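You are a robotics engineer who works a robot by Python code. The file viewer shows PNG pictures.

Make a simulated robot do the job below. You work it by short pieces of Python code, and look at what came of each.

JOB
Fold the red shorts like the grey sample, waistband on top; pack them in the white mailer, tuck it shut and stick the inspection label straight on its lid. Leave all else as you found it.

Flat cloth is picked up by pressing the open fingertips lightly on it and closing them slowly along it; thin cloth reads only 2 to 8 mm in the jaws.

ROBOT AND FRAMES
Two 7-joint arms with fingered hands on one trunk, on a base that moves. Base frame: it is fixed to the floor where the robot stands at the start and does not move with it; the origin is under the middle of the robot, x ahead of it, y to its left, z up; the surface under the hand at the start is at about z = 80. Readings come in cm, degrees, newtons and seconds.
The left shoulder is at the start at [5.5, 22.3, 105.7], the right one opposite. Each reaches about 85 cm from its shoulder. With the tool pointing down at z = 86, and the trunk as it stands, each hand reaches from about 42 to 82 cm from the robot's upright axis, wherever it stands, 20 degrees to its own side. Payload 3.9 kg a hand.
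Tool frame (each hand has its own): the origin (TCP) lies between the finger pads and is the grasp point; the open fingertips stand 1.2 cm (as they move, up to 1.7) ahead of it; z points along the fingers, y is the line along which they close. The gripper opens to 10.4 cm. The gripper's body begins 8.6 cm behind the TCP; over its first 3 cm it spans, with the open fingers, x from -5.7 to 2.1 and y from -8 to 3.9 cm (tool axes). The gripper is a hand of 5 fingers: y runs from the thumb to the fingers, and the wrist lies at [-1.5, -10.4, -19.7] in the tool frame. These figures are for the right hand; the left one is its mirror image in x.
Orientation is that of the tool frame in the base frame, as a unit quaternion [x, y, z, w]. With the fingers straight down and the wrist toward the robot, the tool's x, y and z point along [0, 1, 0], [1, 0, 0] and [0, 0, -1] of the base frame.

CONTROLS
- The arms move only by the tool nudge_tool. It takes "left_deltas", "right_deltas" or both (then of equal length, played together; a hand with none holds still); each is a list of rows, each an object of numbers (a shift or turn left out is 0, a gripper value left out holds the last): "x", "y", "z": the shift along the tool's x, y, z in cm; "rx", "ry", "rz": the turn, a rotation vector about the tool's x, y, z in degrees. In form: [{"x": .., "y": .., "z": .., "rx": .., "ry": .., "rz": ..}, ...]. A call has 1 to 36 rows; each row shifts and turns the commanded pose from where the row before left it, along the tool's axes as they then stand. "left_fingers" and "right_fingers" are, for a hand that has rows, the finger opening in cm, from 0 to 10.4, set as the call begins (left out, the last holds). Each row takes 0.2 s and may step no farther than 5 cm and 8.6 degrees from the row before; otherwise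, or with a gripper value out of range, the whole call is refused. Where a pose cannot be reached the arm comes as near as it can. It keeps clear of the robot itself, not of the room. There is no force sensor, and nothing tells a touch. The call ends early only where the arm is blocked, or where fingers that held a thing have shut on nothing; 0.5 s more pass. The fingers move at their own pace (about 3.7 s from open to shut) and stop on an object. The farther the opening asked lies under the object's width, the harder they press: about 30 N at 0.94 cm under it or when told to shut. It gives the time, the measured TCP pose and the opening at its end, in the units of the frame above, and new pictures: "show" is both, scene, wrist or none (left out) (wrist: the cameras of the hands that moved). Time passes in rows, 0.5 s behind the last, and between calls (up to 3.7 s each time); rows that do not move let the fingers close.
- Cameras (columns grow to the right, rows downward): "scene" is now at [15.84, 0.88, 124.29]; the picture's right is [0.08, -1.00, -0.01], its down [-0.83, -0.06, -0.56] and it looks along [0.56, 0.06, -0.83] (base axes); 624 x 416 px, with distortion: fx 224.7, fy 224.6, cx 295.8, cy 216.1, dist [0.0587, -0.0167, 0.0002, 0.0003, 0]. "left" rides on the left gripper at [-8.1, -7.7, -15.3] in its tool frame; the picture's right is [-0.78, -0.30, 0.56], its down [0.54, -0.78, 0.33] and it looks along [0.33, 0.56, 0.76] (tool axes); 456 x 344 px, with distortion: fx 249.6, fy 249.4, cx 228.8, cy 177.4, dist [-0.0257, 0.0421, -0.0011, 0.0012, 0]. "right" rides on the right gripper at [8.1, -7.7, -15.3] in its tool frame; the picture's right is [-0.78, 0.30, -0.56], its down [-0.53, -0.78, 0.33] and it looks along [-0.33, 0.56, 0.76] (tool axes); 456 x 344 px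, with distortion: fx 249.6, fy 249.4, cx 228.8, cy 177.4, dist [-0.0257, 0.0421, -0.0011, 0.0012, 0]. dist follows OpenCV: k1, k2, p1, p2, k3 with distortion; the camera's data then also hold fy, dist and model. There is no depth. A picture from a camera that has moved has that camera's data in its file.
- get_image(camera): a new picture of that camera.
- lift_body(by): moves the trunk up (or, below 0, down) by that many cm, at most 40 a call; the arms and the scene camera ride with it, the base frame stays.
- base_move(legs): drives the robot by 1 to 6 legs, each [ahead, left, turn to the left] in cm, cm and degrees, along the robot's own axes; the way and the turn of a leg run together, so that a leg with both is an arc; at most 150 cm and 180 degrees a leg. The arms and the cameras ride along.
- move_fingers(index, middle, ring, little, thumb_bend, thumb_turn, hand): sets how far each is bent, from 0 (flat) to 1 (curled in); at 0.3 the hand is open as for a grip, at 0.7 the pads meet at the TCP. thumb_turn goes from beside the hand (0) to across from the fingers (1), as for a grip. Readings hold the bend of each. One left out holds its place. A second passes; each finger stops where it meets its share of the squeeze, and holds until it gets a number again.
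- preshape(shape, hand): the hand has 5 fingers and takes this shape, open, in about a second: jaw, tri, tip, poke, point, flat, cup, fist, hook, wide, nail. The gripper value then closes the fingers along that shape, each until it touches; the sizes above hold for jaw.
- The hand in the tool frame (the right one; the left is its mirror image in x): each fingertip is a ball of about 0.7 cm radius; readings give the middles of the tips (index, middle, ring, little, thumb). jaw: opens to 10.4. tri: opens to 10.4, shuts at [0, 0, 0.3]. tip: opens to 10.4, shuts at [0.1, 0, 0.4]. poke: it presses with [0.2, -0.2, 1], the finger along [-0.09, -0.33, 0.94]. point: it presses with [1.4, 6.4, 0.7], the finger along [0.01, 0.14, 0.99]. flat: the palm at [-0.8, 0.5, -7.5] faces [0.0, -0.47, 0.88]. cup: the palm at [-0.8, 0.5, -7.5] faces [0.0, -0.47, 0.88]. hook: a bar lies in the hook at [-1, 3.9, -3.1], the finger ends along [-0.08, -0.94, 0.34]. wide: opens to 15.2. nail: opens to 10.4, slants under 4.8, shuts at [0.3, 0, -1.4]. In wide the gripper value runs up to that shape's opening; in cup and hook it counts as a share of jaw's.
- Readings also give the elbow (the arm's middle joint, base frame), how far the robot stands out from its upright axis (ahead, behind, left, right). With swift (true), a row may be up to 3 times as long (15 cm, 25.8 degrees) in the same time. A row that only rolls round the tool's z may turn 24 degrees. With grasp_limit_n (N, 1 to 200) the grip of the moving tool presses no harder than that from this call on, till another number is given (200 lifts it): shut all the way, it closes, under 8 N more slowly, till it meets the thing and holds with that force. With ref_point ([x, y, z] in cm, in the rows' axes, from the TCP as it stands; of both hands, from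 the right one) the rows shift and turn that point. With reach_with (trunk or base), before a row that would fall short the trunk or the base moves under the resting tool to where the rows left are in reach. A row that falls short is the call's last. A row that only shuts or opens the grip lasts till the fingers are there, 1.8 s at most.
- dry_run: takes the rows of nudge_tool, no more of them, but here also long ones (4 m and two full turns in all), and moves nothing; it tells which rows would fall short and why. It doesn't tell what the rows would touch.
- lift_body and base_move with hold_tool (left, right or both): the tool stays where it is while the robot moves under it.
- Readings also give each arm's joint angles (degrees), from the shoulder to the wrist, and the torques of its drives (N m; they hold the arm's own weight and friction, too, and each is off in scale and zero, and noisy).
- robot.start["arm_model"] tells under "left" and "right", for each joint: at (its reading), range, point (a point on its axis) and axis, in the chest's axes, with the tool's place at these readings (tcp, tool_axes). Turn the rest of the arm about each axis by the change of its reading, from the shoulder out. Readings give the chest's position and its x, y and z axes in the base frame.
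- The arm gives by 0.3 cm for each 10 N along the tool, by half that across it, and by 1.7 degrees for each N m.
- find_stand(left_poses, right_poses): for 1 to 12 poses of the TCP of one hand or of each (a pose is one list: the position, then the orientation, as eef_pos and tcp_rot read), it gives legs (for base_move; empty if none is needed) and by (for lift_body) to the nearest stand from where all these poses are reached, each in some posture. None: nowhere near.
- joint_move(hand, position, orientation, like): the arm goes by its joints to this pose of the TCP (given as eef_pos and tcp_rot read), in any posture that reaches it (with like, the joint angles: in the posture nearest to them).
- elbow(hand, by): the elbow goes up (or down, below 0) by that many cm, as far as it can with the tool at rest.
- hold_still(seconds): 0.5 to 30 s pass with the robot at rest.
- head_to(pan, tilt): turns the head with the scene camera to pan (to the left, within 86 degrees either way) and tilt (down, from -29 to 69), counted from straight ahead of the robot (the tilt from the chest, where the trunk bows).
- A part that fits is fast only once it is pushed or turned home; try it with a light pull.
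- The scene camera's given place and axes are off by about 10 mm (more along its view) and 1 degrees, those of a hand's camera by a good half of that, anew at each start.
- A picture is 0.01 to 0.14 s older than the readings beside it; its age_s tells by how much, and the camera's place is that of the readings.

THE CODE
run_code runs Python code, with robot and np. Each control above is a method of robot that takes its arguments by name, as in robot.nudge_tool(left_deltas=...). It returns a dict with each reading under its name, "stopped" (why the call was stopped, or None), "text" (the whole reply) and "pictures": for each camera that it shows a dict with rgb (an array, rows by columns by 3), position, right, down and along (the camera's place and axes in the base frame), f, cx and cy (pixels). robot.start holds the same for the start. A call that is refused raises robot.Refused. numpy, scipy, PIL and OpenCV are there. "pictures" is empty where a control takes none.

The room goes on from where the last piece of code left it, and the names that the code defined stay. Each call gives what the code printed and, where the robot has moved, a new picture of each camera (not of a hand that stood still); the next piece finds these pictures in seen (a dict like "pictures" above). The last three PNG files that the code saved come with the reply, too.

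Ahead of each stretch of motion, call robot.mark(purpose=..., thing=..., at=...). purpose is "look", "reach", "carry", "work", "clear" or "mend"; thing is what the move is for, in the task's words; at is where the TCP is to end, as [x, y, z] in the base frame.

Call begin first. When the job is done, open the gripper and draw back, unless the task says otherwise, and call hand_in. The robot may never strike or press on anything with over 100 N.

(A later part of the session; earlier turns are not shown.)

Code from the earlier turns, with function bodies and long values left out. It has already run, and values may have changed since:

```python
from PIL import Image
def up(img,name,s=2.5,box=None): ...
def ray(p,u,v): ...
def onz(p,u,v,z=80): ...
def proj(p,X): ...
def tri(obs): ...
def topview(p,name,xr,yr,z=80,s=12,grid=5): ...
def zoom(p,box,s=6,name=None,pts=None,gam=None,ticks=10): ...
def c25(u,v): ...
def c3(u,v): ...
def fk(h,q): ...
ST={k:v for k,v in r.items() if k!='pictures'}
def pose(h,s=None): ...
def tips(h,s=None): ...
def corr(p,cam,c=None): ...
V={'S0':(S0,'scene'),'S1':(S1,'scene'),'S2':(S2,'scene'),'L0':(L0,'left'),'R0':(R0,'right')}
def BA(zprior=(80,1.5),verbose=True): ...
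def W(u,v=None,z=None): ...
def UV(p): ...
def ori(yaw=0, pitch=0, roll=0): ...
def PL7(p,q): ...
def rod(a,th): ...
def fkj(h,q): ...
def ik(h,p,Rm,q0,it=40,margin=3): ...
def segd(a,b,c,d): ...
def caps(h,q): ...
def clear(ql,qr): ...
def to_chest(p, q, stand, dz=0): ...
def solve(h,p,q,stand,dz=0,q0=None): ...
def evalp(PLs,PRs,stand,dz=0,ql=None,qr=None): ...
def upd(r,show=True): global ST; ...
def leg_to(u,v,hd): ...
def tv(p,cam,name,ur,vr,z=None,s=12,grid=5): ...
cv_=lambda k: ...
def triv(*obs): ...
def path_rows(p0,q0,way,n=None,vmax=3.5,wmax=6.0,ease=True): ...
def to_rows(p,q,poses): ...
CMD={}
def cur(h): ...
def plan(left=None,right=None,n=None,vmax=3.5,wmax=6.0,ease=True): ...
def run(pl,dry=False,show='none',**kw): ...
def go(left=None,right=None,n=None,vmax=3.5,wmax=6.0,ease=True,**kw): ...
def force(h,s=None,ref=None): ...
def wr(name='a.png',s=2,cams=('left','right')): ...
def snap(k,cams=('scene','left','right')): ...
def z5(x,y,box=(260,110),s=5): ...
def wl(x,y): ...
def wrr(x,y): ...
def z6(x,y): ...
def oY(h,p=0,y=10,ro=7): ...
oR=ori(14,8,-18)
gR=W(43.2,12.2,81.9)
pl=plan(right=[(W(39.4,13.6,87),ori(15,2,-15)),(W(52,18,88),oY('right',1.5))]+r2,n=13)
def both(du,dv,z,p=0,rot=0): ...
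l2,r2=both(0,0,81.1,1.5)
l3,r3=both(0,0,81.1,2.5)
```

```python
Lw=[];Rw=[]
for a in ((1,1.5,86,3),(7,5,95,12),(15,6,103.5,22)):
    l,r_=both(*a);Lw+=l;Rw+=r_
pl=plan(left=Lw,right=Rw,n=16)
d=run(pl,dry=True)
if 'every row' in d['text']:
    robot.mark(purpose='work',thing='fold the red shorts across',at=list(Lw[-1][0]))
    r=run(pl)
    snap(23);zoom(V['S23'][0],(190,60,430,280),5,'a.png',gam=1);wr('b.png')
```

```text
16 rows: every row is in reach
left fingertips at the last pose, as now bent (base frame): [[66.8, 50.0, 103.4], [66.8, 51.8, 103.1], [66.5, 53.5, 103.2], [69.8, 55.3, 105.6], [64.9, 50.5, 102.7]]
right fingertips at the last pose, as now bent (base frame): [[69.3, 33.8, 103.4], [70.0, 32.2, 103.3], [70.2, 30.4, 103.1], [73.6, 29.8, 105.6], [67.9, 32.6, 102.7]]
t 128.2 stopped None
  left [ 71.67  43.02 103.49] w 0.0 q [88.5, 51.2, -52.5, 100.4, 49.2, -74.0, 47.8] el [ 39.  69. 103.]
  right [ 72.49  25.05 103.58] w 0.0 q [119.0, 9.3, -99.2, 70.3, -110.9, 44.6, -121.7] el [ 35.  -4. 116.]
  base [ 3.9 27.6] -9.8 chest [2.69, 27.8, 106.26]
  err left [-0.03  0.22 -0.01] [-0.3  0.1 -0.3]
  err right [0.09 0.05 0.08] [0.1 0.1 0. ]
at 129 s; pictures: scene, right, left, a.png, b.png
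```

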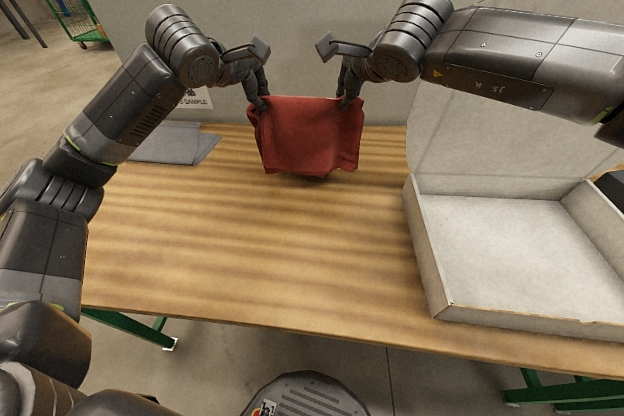

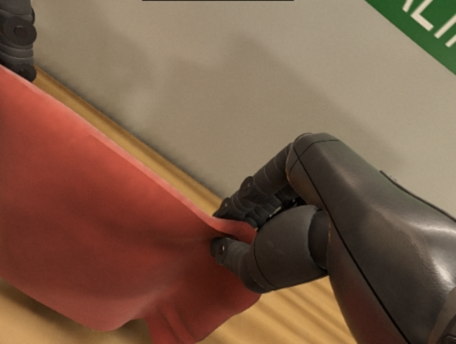

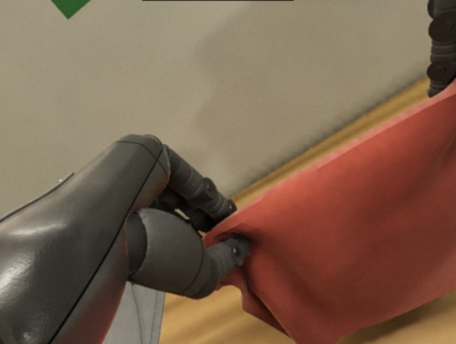

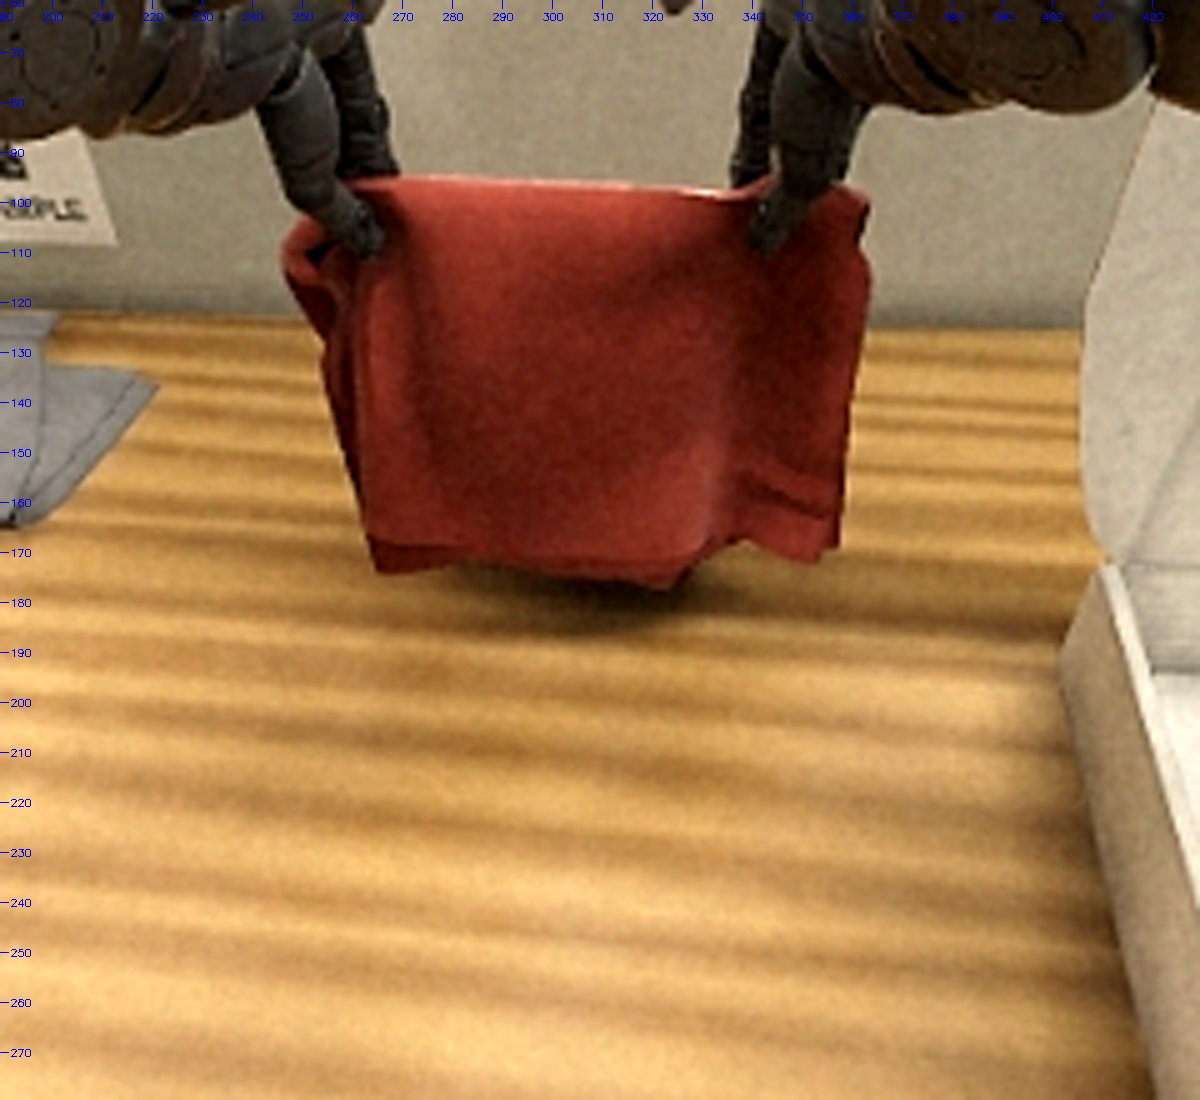

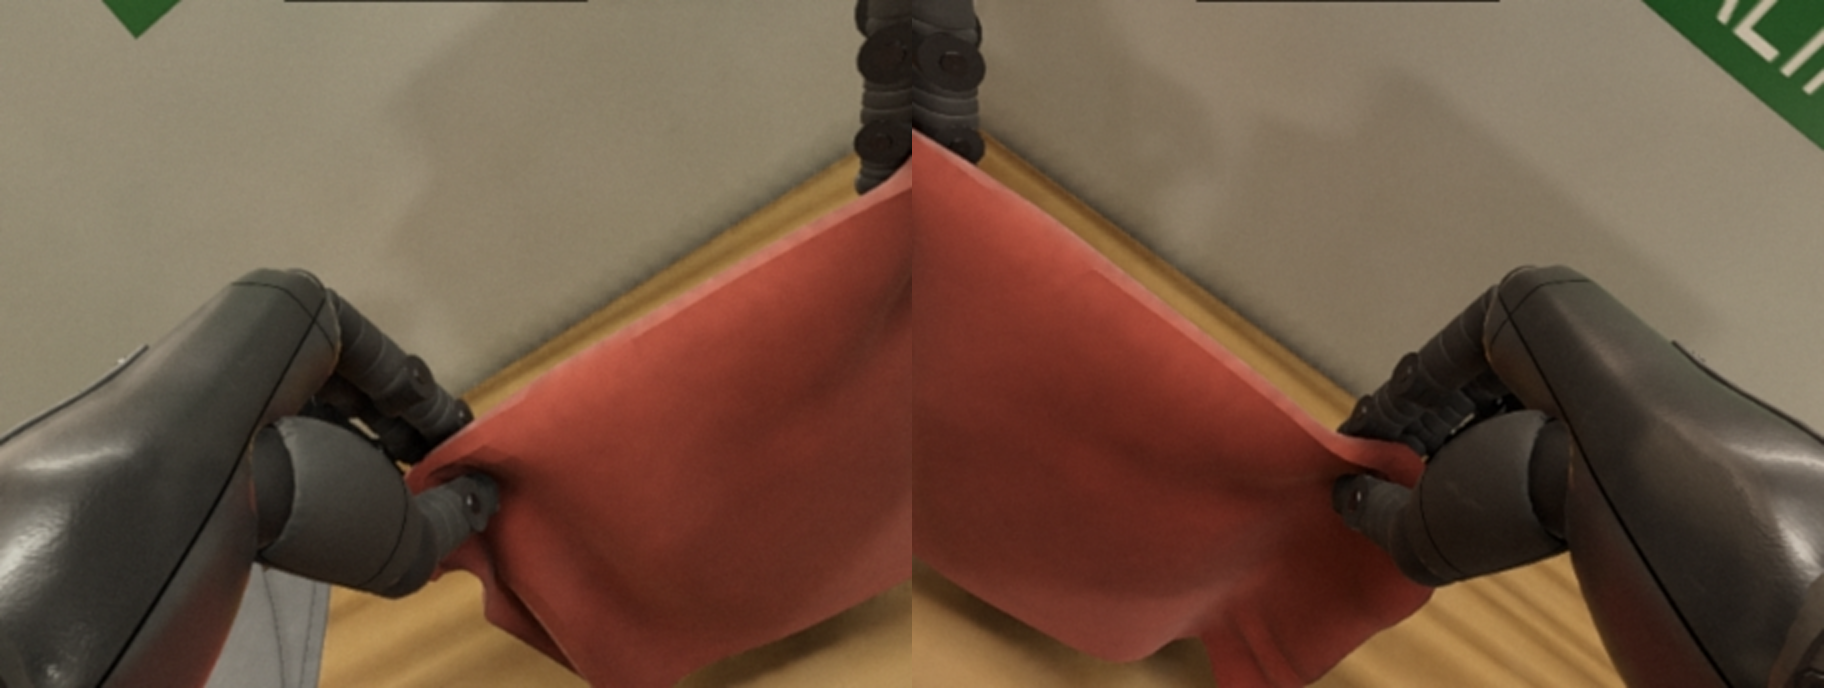

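```python
Lw=[];Rw=[]
for a in ((14.3,6,101,22),(10,6,98,22),(2,6,90.5,22),(-5,6,83.8,22)):
    l,r_=both(*a);Lw+=l;Rw+=r_
pl=plan(left=Lw,right=Rw,n=18)
d=run(pl,dry=True)
if 'every row' in d['text']:
    robot.mark(purpose='work',thing='fold the red shorts across',at=list(Lw[-1][0]))
    r=run(pl)
    snap(24);tv(*V['S24'],'a.png',(35,90),(10,60),z=81.3,s=18);wr('b.png')
```

```text
18 rows: every row is in reach
left fingertips at the last pose, as now bent (base frame): [[47.0, 47.7, 83.6], [46.9, 49.6, 83.2], [46.6, 51.1, 83.5], [50.0, 53.0, 85.9], [45.3, 48.2, 83.1]]
right fingertips at the last pose, as now bent (base frame): [[49.6, 31.6, 83.7], [50.3, 29.6, 83.5], [50.4, 28.1, 83.4], [53.8, 27.5, 85.9], [48.1, 30.4, 83.1]]
t 133.9 stopped None
  left [51.9  42.93 83.79] w 0.0 q [51.9, 72.4, -59.8, 143.9, 13.5, -70.1, 84.2] el [27. 77. 98.]
  right [52.5  24.99 83.88] w 0.0 q [102.0, 22.0, -108.2, 121.0, -159.4, 67.2, -76.3] el [ 34. -11. 107.]
  base [ 3.9 27.6] -9.8 chest [2.5, 27.78, 106.3]
  err left [ 0.2   0.13 -0.01] [-0.2  0.1 -0.1]
  err right [ 0.1  -0.01  0.08] [-0.1  0.1 -0. ]
at 134 s; pictures: scene, right, left, a.png, b.png
```

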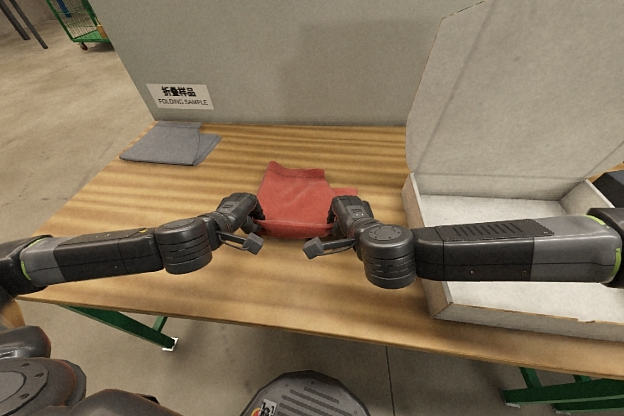

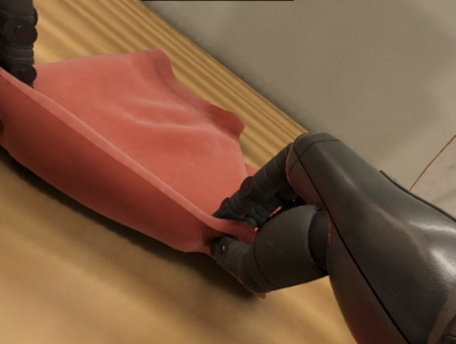

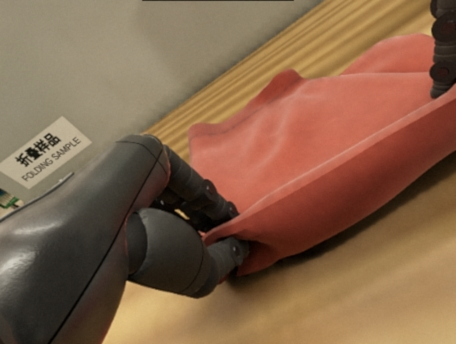

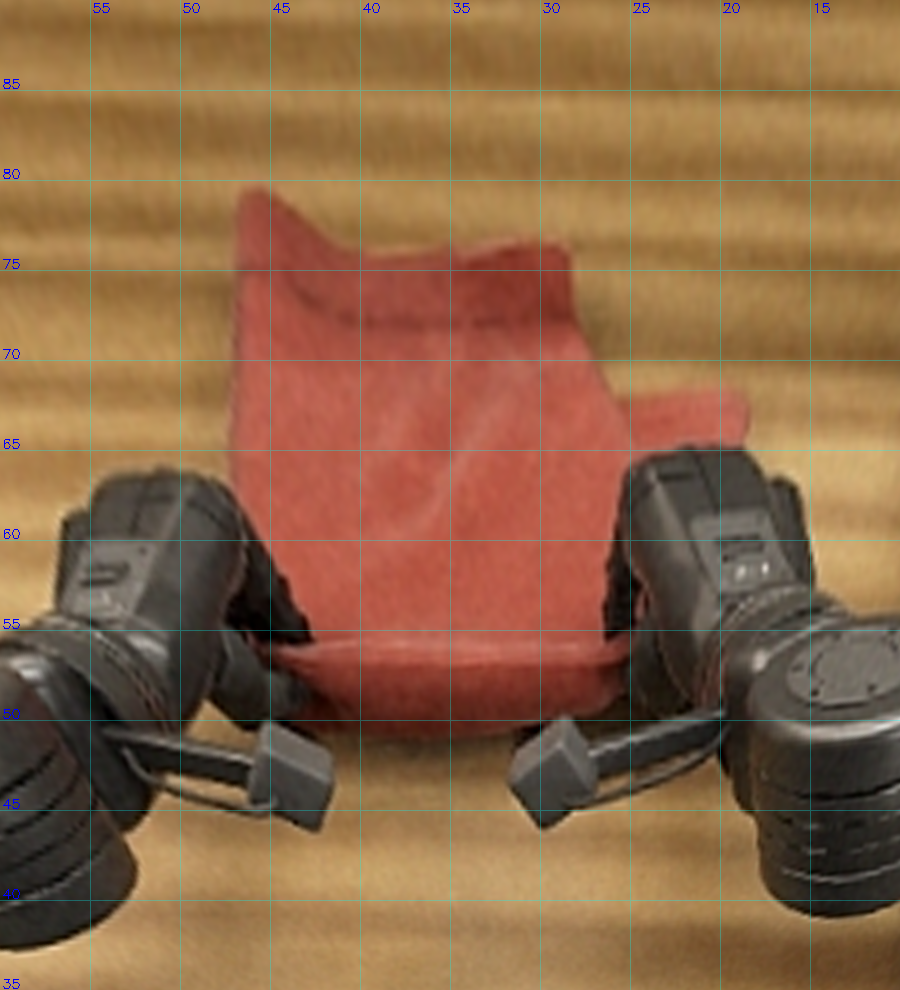

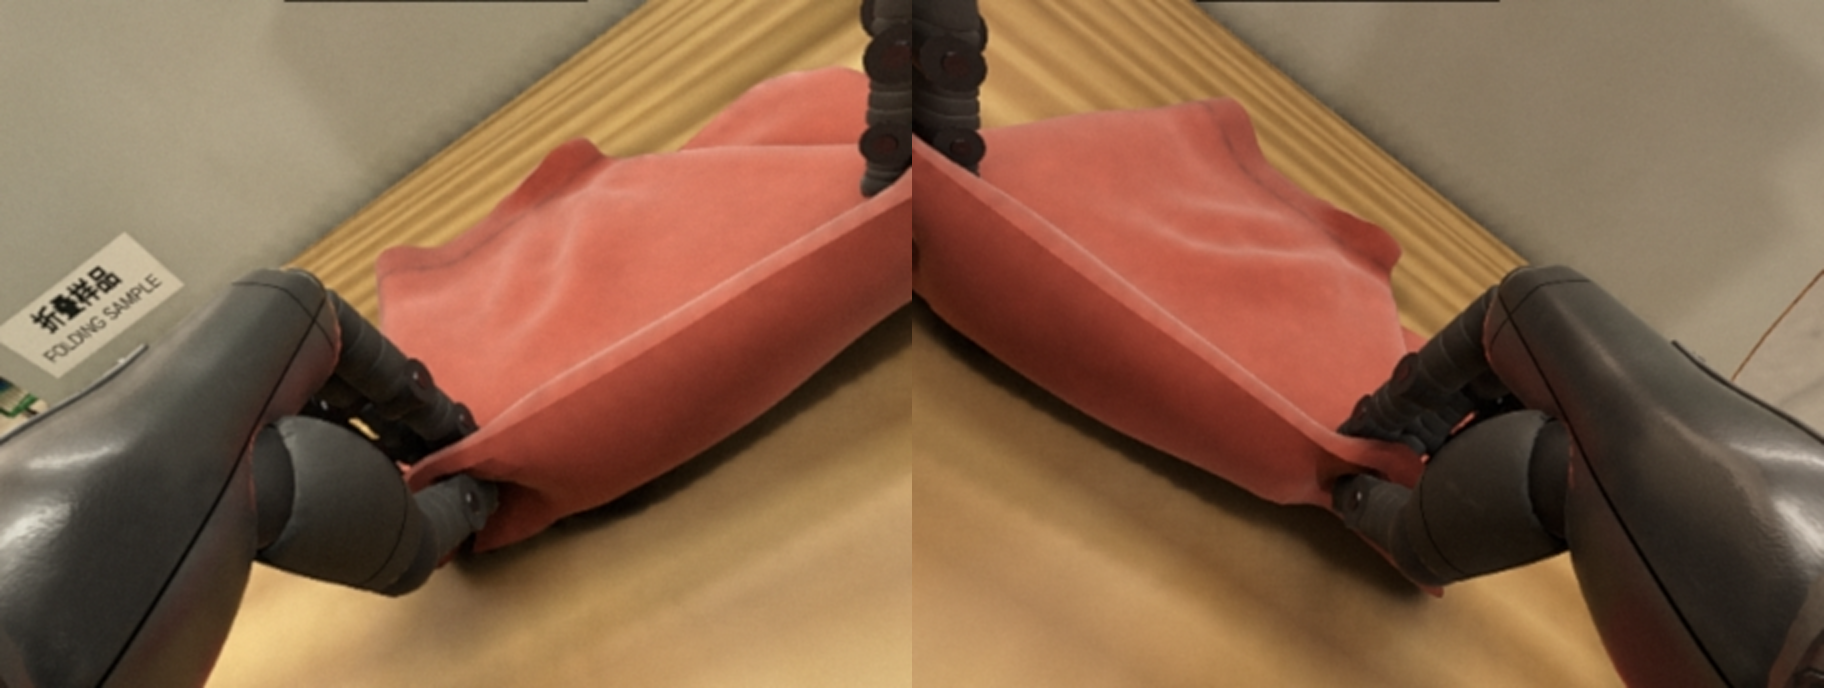

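```python
l1,r1=both(-4.5,6,88,18);l2,r2=both(-3,6,92,18)
pl=plan(left=l1+l2,right=r1+r2,n=6)
for h in pl: pl[h]=[cur(h)]*6+pl[h]
d=run(pl,dry=True)
if 'every row' in d['text']:
    robot.mark(purpose='clear',thing='folded red shorts',at=list(l2[0][0]))
    r=run(pl,left_fingers=6,right_fingers=6)
    snap(25);tv(*V['S25'],'a.png',(35,90),(10,60),z=81.3,s=18);wr('b.png')
```

```text
12 rows: left hand would fall short: row 7 (row 7: joint 4 at its end (1 is at the shoulder); short by 0.8 cm and 1.0 degrees; another posture of the arm reaches the last pose; with reach_with the robot looks for a place from which the rows are in reach)
left fingertips at the last pose, as now bent (base frame): [[48.9, 47.9, 91.8], [48.8, 49.8, 91.5], [48.6, 51.4, 91.7], [52.1, 53.2, 93.9], [47.4, 48.4, 91.4]]
right fingertips at the last pose, as now bent (base frame): [[51.5, 31.8, 91.9], [52.3, 29.8, 91.7], [52.3, 28.4, 91.7], [55.9, 27.8, 93.9], [50.1, 30.6, 91.4]]
at 134 s; pictures: scene
```

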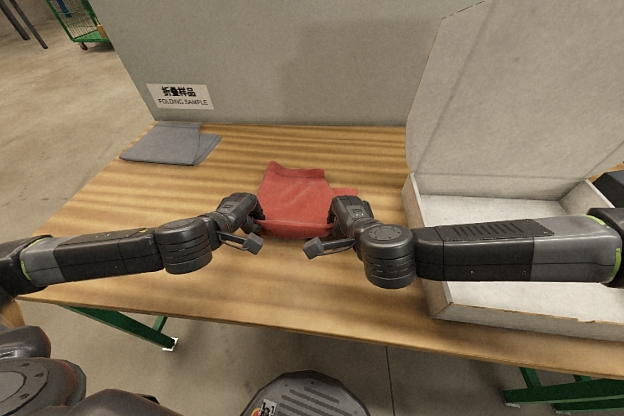

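```python
robot.mark(purpose='work',thing='lay down the fold of the red shorts',at=list(W(49.5,42.8,83.3)))
r=upd(robot.base_move(legs=[leg_to(-5,31,0)],hold_tool='both'));CMD.clear()
l1,r1=both(-7.3,6,83.6,36)
pl=plan(left=l1,right=r1,n=5)
d=run(pl,dry=True)
for h,w in(('left',l1),('right',r1)): print(UV(w[0][0]+w[0][1].apply([[0,-8,-8.6],[0,-8,-11.6],[0,-4,0.9]])).round(1))
if 'every row' in d['text']:
    r=run(pl);wr('b.png')
```

```text
t 134.4 stopped None
  left [51.9  42.92 83.8 ] w 0.0 q [51.9, 72.4, -59.8, 143.9, 13.5, -70.1, 84.2] el [27. 77. 98.]
  right [52.5  24.99 83.9 ] w 0.0 q [102.0, 22.0, -108.2, 121.0, -159.4, 67.2, -76.3] el [ 34. -11. 107.]
  base [ 3.9 27.6] -9.8 chest [2.5, 27.78, 106.3]
5 rows: left hand would fall short: row 1, 2, 3, 4, 5 (row 1: joint 4 at its end (1 is at the shoulder); short by 0.3 cm and 1.0 degrees; the last pose is in reach with the trunk moved by 5.0 cm; with reach_with the robot looks for a place from which the rows are in reach)
right hand would fall short: row 2, 3, 4 (row 2: joint 5 at its end (1 is at the shoulder); short by 0.4 cm and 2.0 degrees; another posture of the arm reaches the last pose; with reach_with the robot looks for a place from which the rows are in reach)
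left fingertips at the last pose, as now bent (base frame): [[44.7, 47.3, 83.5], [44.7, 49.2, 83.2], [44.4, 50.7, 83.3], [47.0, 52.7, 86.4], [43.4, 47.7, 82.7]]
right fingertips at the last pose, as now bent (base frame): [[47.2, 31.3, 83.5], [48.0, 29.3, 83.3], [48.0, 27.8, 83.2], [50.7, 26.9, 86.3], [45.9, 30.2, 82.6]]
[[38.  44.5 85.8]
 [36.3 45.  88.2]
 [46.7 42.8 80.5]]
[[38.9 22.1 85.8]
 [37.3 21.5 88.2]
 [47.4 24.8 80.5]]
at 134 s; pictures: scene
```

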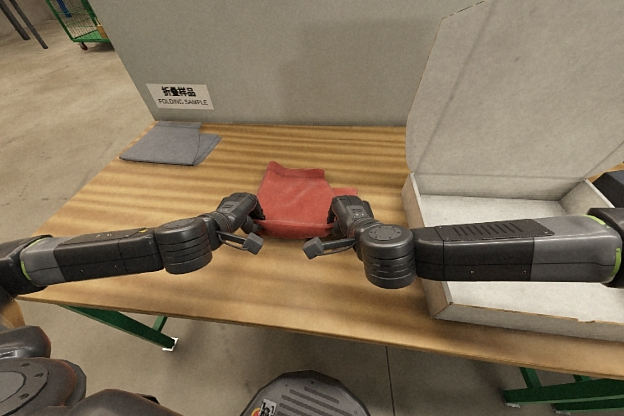

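```python
print(r['text'][:900])
```

```text
time_s: 134.4
left_eef_pos: [46.79, 48.44, 83.8]
left_tcp_rot: [0.689, 0.696, 0.089, 0.179]
left_gripper_width: 0.0
left_shape: jaw
left_bend: [0.7, 0.71, 0.72, 0.45, 0.63, 1.0]
left_fingertips: [[-0.72, 0.22, 0.36], [1.1, 0.01, 0.4], [2.71, 0.01, -0.03], [4.28, 4.17, -1.26], [-0.2, -1.3, 0.2]]
left_joint angles: [51.9, 72.4, -59.8, 143.9, 13.5, -70.1, 84.2]
left_joint torques: [5.22, 9.16, 5.56, 1.53, -0.71, 0.23, 0.12]
left_elbow: [18.0, 79.8, 98.0]
right_eef_pos: [49.39, 30.69, 83.9]
right_tcp_rot: [0.576, 0.793, 0.189, 0.061]
right_gripper_width: 0.0
right_shape: jaw
right_bend: [0.69, 0.71, 0.71, 0.48, 0.63, 1.0]
right_fingertips: [[0.69, 0.27, 0.45], [-1.45, 0.29, 0.39], [-2.8, -0.06, 0.11], [-4.23, 3.83, -1.13], [-0.01, -1.48, 0.18]]
right_joint angles: [102.0, 22.0, -108.2, 121.0, -159.4, 67.2, -76.3]
right_joint torques: [18.19, 2.7, 7.63, -0.77, -0.99, 0.17, 0.01]
right_elbow:
at 134 s; pictures: none, as the robot has not moved
```

```python
print(r['text'][900:]);print(leg_to(-5,31,0))
```

```text
[35.4, -7.2, 106.7]
trunk travel left (down, up): [-18.1, 21.0]
robot x, y, heading: [0.83, 27.88, -3.4]
stands out: [54.0, 42.0, 60.0, 39.0]
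chest position: [2.5, 27.78, 106.3]
chest axes: [[0.9855, -0.0583, -0.1592], [0.0588, 0.9983, -0.0012], [0.159, -0.0082, 0.9872]]
head pan, tilt: [18.0, 42.0]
cut short: leg 1
[-9.20039096463149, 2.6140855590780916, 9.8]
at 134 s; pictures: none, as the robot has not moved
```

```python
r=upd(robot.base_move(legs=[[-9,0,0]],hold_tool='both'));CMD.clear();print(r['text'][-120:])
l1,r1=both(-7.3,6,83.6,36)
pl=plan(left=l1,right=r1,n=5)
d=run(pl,dry=True)
```

```text
t 137.0 stopped None
  left [51.72 42.94 83.79] w 0.0 q [57.8, 62.0, -57.9, 126.6, 20.0, -65.4, 74.2] el [22. 76. 95.]
  right [52.32 25.03 83.88] w 0.0 q [102.5, 21.0, -107.8, 103.5, -154.6, 51.8, -84.0] el [ 26.  -9. 107.]
  base [-5.2 29.1] -9.9 chest [-6.61, 28.31, 106.3]
st axes: [[0.9854, -0.0583, -0.1601], [0.0589, 0.9983, -0.0012], [0.1598, -0.0083, 0.9871]]
head pan, tilt: [18.0, 42.0]
5 rows: right hand would fall short: row 3, 4 (row 3: joint 5 at its end (1 is at the shoulder); short by 0.6 cm and 4.0 degrees; another posture of the arm reaches the last pose; with reach_with the robot looks for a place from which the rows are in reach)
left fingertips at the last pose, as now bent (base frame): [[44.7, 47.3, 83.5], [44.7, 49.2, 83.1], [44.3, 50.7, 83.3], [46.9, 52.7, 86.5], [43.3, 47.7, 82.7]]
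right fingertips at the last pose, as now bent (base frame): [[47.2, 31.3, 83.6], [47.9, 29.3, 83.4], [47.9, 27.8, 83.2], [50.7, 26.9, 86.3], [45.9, 30.2, 82.6]]
at 137 s; pictures: scene
```

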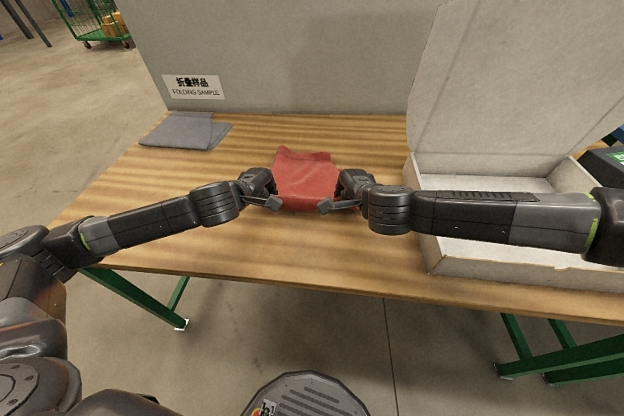

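```python
for p_ in (36,32,29):
    l1,r1=both(-7.2,6,83.5,p_)
    pl=plan(left=l1,right=r1,n=7)
    d=run(pl,dry=True)
    if 'every row' in d['text']: break
if 'every row' in d['text']:
    print('pitch',p_);r=run(pl)
    l1,r1=both(-9.5,6,86,p_-4);l2,r2=both(-10,6,89,p_-8)
    pl=plan(left=l1+l2,right=r1+r2,n=5)
    for h in pl: pl[h]=[cur(h)]*5+pl[h]
    d=run(pl,dry=True)
    if 'every row' in d['text']:
        robot.mark(purpose='clear',thing='folded red shorts',at=list(l2[0][0]))
        r=run(pl,left_fingers=5,right_fingers=5)
    snap(25);tv(*V['S25'],'a.png',(35,90),(10,60),z=81.3,s=18);wr('b.png')
```

```text
7 rows: right hand would fall short: row 4, 5, 6 (row 4: joint 5 at its end (1 is at the shoulder); short by 0.4 cm and 3.0 degrees; another posture of the arm reaches the last pose; with reach_with the robot looks for a place from which the rows are in reach)
left fingertips at the last pose, as now bent (base frame): [[44.8, 47.3, 83.4], [44.8, 49.2, 83.0], [44.4, 50.7, 83.2], [47.0, 52.7, 86.4], [43.4, 47.7, 82.6]]
right fingertips at the last pose, as now bent (base frame): [[47.3, 31.3, 83.5], [48.0, 29.3, 83.3], [48.0, 27.8, 83.1], [50.8, 26.9, 86.2], [46.0, 30.2, 82.5]]
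7 rows: right hand would fall short: row 4, 5, 6 (row 4: joint 5 at its end (1 is at the shoulder); short by 0.3 cm and 1.0 degrees; another posture of the arm reaches the last pose; with reach_with the robot looks for a place from which the rows are in reach)
left fingertips at the last pose, as now bent (base frame): [[44.8, 47.3, 83.4], [44.7, 49.2, 83.0], [44.4, 50.7, 83.2], [47.3, 52.7, 86.2], [43.4, 47.8, 82.7]]
right fingertips at the last pose, as now bent (base frame): [[47.3, 31.3, 83.4], [48.0, 29.3, 83.2], [48.0, 27.8, 83.1], [51.0, 27.0, 86.0], [45.9, 30.2, 82.6]]
7 rows: right hand would fall short: row 5, 6 (row 5: joint 5 at its end (1 is at the shoulder); short by 0.3 cm and 1.0 degrees; another posture of the arm reaches the last pose; with reach_with the robot looks for a place from which the rows are in reach)
left fingertips at the last pose, as now bent (base frame): [[44.7, 47.3, 83.4], [44.7, 49.2, 83.0], [44.4, 50.7, 83.2], [47.4, 52.6, 86.0], [43.3, 47.8, 82.7]]
right fingertips at the last pose, as now bent (base frame): [[47.2, 31.3, 83.4], [48.0, 29.3, 83.2], [48.0, 27.8, 83.1], [51.1, 27.1, 85.9], [45.9, 30.1, 82.6]]
at 137 s; pictures: scene
```

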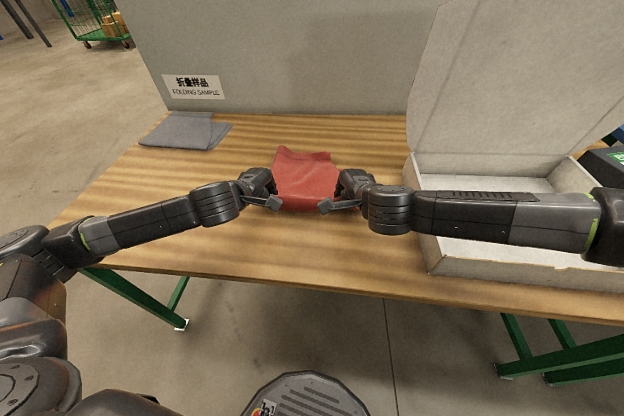

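```python
l1,r1=both(-7.2,6,83.3,25)
pl=plan(left=l1,right=r1,n=4)
d=run(pl,dry=True)
if 'every row' in d['text']:
    r=run(pl)
    l1,r1=both(-10,6,85,21);l2,r2=both(-11,6,88.5,18)
    pl=plan(left=l1+l2,right=r1+r2,n=6)
    for h in pl: pl[h]=[cur(h)]*4+pl[h]
    d=run(pl,dry=True)
    if 'every row' in d['text']:
        robot.mark(purpose='clear',thing='folded red shorts',at=list(l2[0][0]))
        r=run(pl,left_fingers=5,right_fingers=5)
    snap(25);tv(*V['S25'],'a.png',(35,90),(10,60),z=81.3,s=18);wr('b.png')
```

```text
4 rows: every row is in reach
left fingertips at the last pose, as now bent (base frame): [[44.7, 47.3, 83.1], [44.7, 49.2, 82.8], [44.4, 50.7, 83.0], [47.6, 52.6, 85.6], [43.3, 47.8, 82.6]]
right fingertips at the last pose, as now bent (base frame): [[47.2, 31.3, 83.2], [48.0, 29.3, 83.0], [48.0, 27.9, 82.9], [51.3, 27.2, 85.5], [45.8, 30.1, 82.5]]
t 138.3 stopped None
  left [49.48 42.85 83.41] w 0.0 q [53.3, 63.4, -58.2, 131.8, 11.5, -67.0, 79.0] el [21. 76. 95.]
  right [50.16 24.98 83.33] w 0.0 q [99.7, 22.8, -107.5, 109.3, -162.5, 57.0, -79.8] el [ 25. -10. 106.]
  base [-5.2 29.1] -9.9 chest [-6.64, 28.3, 106.3]
  err left [-0.02  0.05  0.11] [ 0.  -0.2 -0.1]
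  err right [-0.04 -0.02  0.03] [-0.1  0.2 -0.2]
10 rows: every row is in reach
left fingertips at the last pose, as now bent (base frame): [[40.9, 46.9, 88.3], [40.9, 48.8, 87.9], [40.6, 50.3, 88.2], [44.2, 52.2, 90.4], [39.4, 47.4, 87.9]]
right fingertips at the last pose, as now bent (base frame): [[43.4, 30.8, 88.3], [44.2, 28.9, 88.1], [44.2, 27.4, 88.1], [47.8, 26.9, 90.3], [41.9, 29.6, 87.9]]
t 141.6 stopped None
  left [45.65 42.81 88.53] w 5.05 q [61.8, 65.1, -52.8, 138.7, 31.8, -78.0, 73.7] el [22. 77. 98.]
  right [46.36 25.07 88.47] w 5.08 q [109.1, 24.5, -104.5, 115.8, -143.5, 59.6, -86.2] el [ 24. -11. 111.]
  base [-5.2 29.1] -9.9 chest [-6.66, 28.31, 106.3]
  err left [-0.05  0.01  0.03] [-0.1 -0.1 -0. ]
  err right [-0.04  0.07 -0.03] [0.  0.1 0.1]
at 142 s; pictures: scene, right, left, a.png, b.png
```

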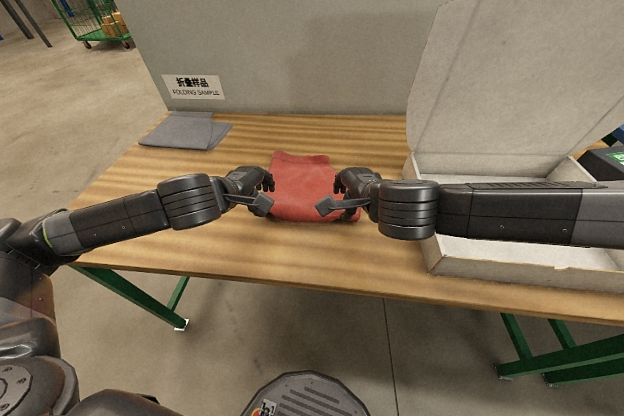

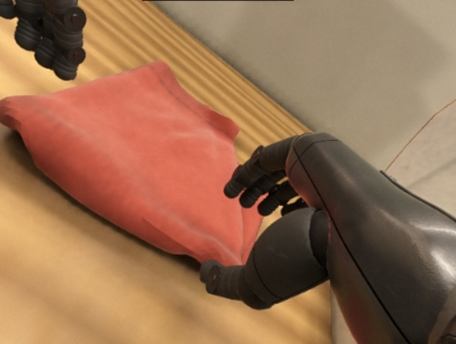

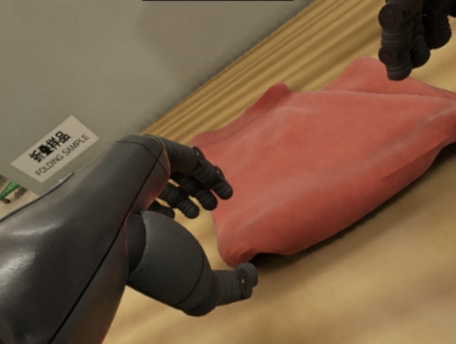

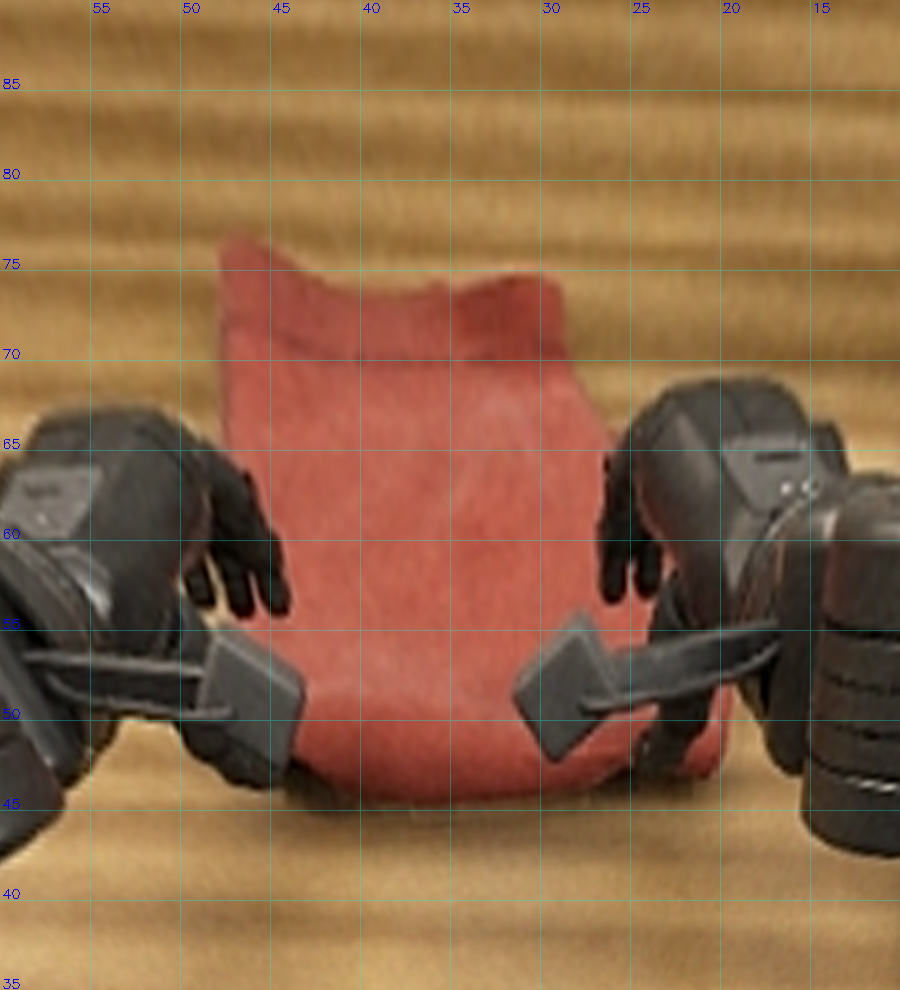

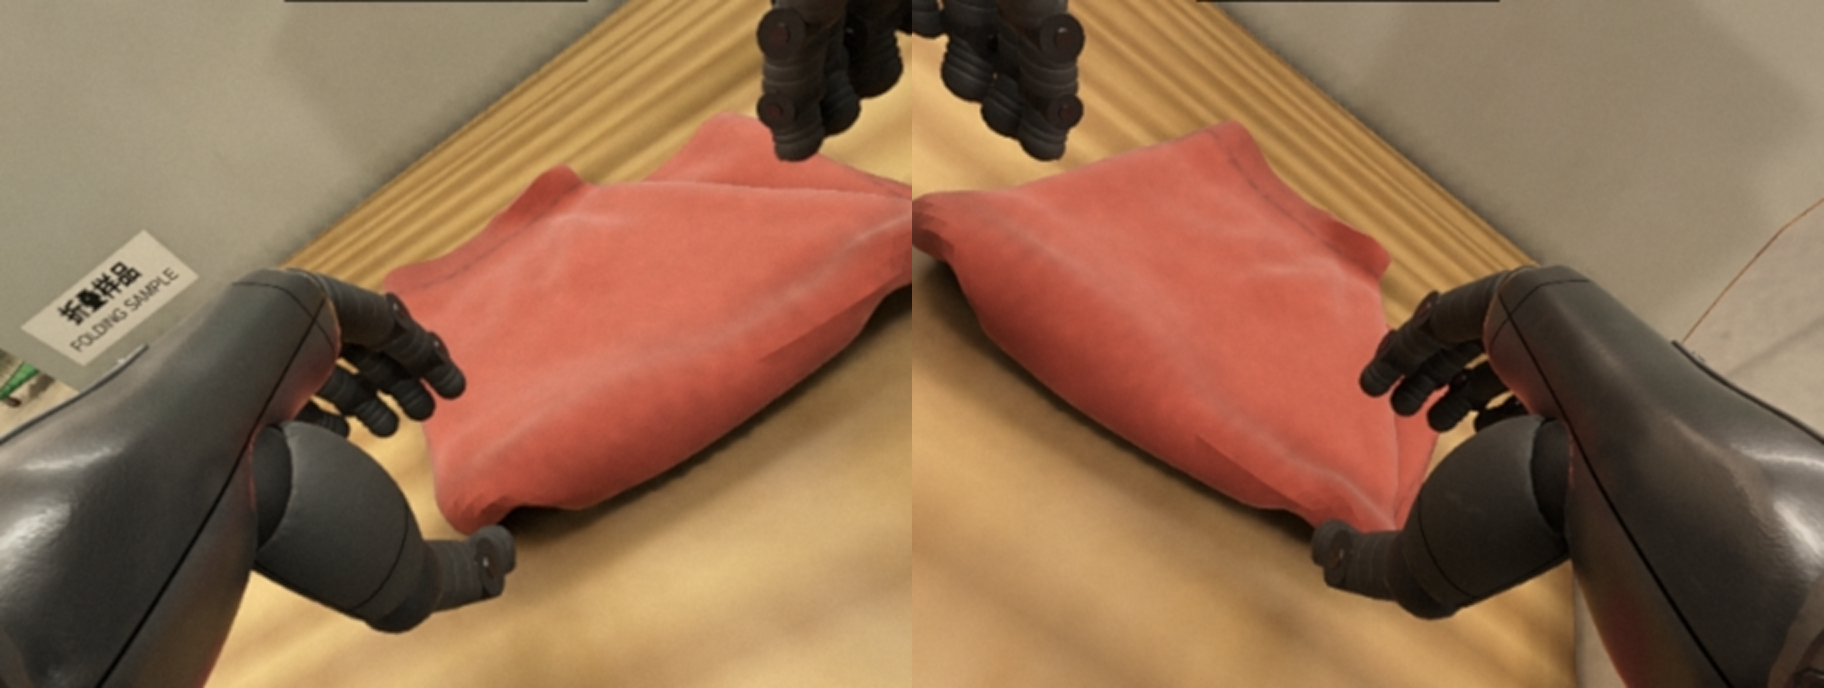

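```python
print('left corner',triv(('L25',wl(470,533)),('R25',wrr(915,225))))
print('left dent',triv(('L25',wl(575,509)),('R25',wrr(962,292))))
print('right dent',triv(('L25',wl(868,322)),('R25',wrr(1258,507))))
print('crease',triv(('L25',wl(760,358)),('R25',wrr(1197,436))))
print('waist R',triv(('L25',wl(568,167)),('R25',wrr(1385,248)),('S25',(327,156))))
print('waist L',triv(('L25',wl(385,275)),('R25',wrr(1230,123)),('S25',(277,150.5))))
a=tv(*V['L25'],None,(35,85),(10,55),z=82,s=18);b=tv(*V['R25'],None,(35,85),(10,55),z=82,s=18)
Image.fromarray(np.hstack([a,b])).save('a.png')
```

```text
left corner (array([47.4, 45.8, 82.1]), [0.28, 0.28])
left dent (array([44.1, 40.3, 84.8]), [0.35, 0.35])
right dent (array([46. , 26.9, 82.2]), [0.09, 0.09])
crease (array([46.6, 30.8, 82.9]), [0.04, 0.04])
waist R (array([69.9, 29.3, 84. ]), [0.35, 0.28, 0.21])
waist L (array([73.3, 46.2, 83.3]), [0.4, 0.32, 0.23])
at 142 s; pictures: a.png
```

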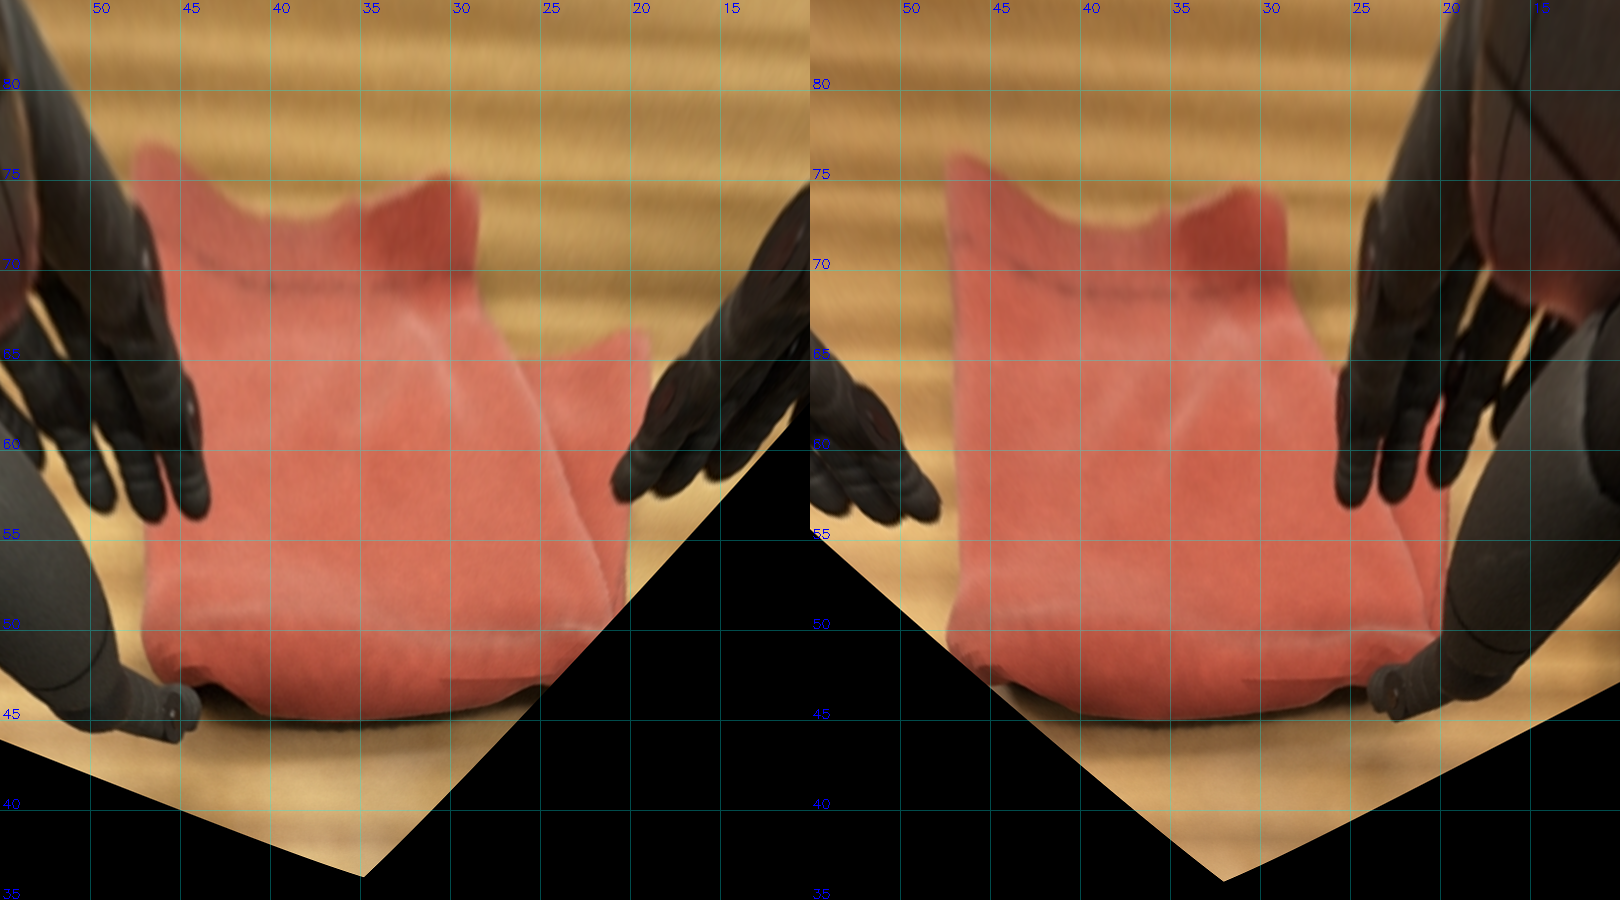

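```python
def oY(h,p=0,y=10,ro=7): 
    return ori(-y,p,-ro) if h=='left' else ori(y,p,ro)
def both(u,vc,z,p=0,half=9.0,**k):
    return [(W(u,vc+half,z),oY('left',p,**k))],[(W(u,vc-half,z),oY('right',p,**k))]
l1,r1=both(48,33.5,84,21);l2,r2=both(49.3,33.5,82.75,21)
robot.mark(purpose='reach',thing='folded red shorts',at=list(l2[0][0]))
pl=plan(left=l1+l2,right=r1+r2,n=7)
d=run(pl,dry=True)
if 'every row' in d['text']:
    r=run(pl,left_fingers=7,right_fingers=7)
    for h in('left','right'): print(UV(tips(h)).round(2).tolist())
    wr('a.png')
    l3,r3=both(49.8,33.5,82.4,21)
    r=run(plan(left=l3,right=r3,n=14),left_fingers=0,right_fingers=0)
    for h in('left','right'): print(ST[h+'_fingertips'])
    wr('b.png')
```

```text
7 rows: every row is in reach
left fingertips at the last pose, as now bent (base frame): [[47.4, 47.0, 83.6], [47.4, 48.7, 83.4], [47.5, 50.4, 83.6], [47.2, 52.1, 84.7], [41.2, 47.7, 81.3]]
right fingertips at the last pose, as now bent (base frame): [[49.1, 31.2, 83.6], [49.5, 29.6, 83.4], [50.0, 27.9, 83.6], [50.2, 26.4, 84.6], [43.3, 29.2, 81.3]]
t 143.4 stopped None
  left [49.22 42.47 82.79] w 6.67 q [55.0, 63.9, -57.7, 130.2, 19.9, -64.1, 73.5] el [21. 76. 95.]
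  right [49.28 24.5  82.76] w 6.9 q [101.2, 22.3, -108.1, 109.9, -157.1, 59.1, -80.0] el [ 25. -10. 106.]
  base [-5.2 29.1] -9.9 chest [-6.64, 28.3, 106.24]
  err left [-0.08 -0.03  0.04] [ 0.1  0.  -0.3]
  err right [-0.02 -0.    0.01] [-0.  -0.1  0.2]
[[53.04, 41.27, 84.01], [53.43, 43.0, 83.84], [53.65, 44.68, 83.98], [53.58, 46.33, 85.04], [45.45, 42.95, 81.02]]
[[53.23, 25.72, 83.98], [53.52, 23.99, 83.79], [53.64, 22.29, 83.94], [53.63, 20.59, 85.05], [45.37, 24.0, 80.9]]
t 149.3 stopped None
  left [49.66 42.5  82.82] w 0.0 q [55.1, 63.6, -57.6, 129.1, 20.0, -63.4, 73.0] el [21. 76. 95.]
  right [49.66 24.48 82.57] w 0.0 q [100.9, 22.0, -108.2, 108.8, -157.2, 58.2, -80.3] el [ 25.  -9. 106.]
  base [-5.2 29.1] -9.9 chest [-6.77, 28.28, 106.25]
  err left [-0.14 -0.    0.42] [ 0.1 -0.2 -0.4]
  err right [-0.14 -0.02  0.17] [ 0.1 -0.1  0.2]
[[-0.74, 0.29, 0.4], [0.96, 0.41, 0.59], [2.7, 0.07, 0.04], [4.29, 0.23, -1.17], [-0.01, -1.27, 0.37]]
[[0.62, 0.4, 0.54], [-1.13, 0.37, 0.42], [-2.88, -0.01, 0.11], [-4.32, 4.01, -1.26], [0.05, -1.34, 0.24]]
at 149 s; pictures: scene, right, left, a.png, b.png
```

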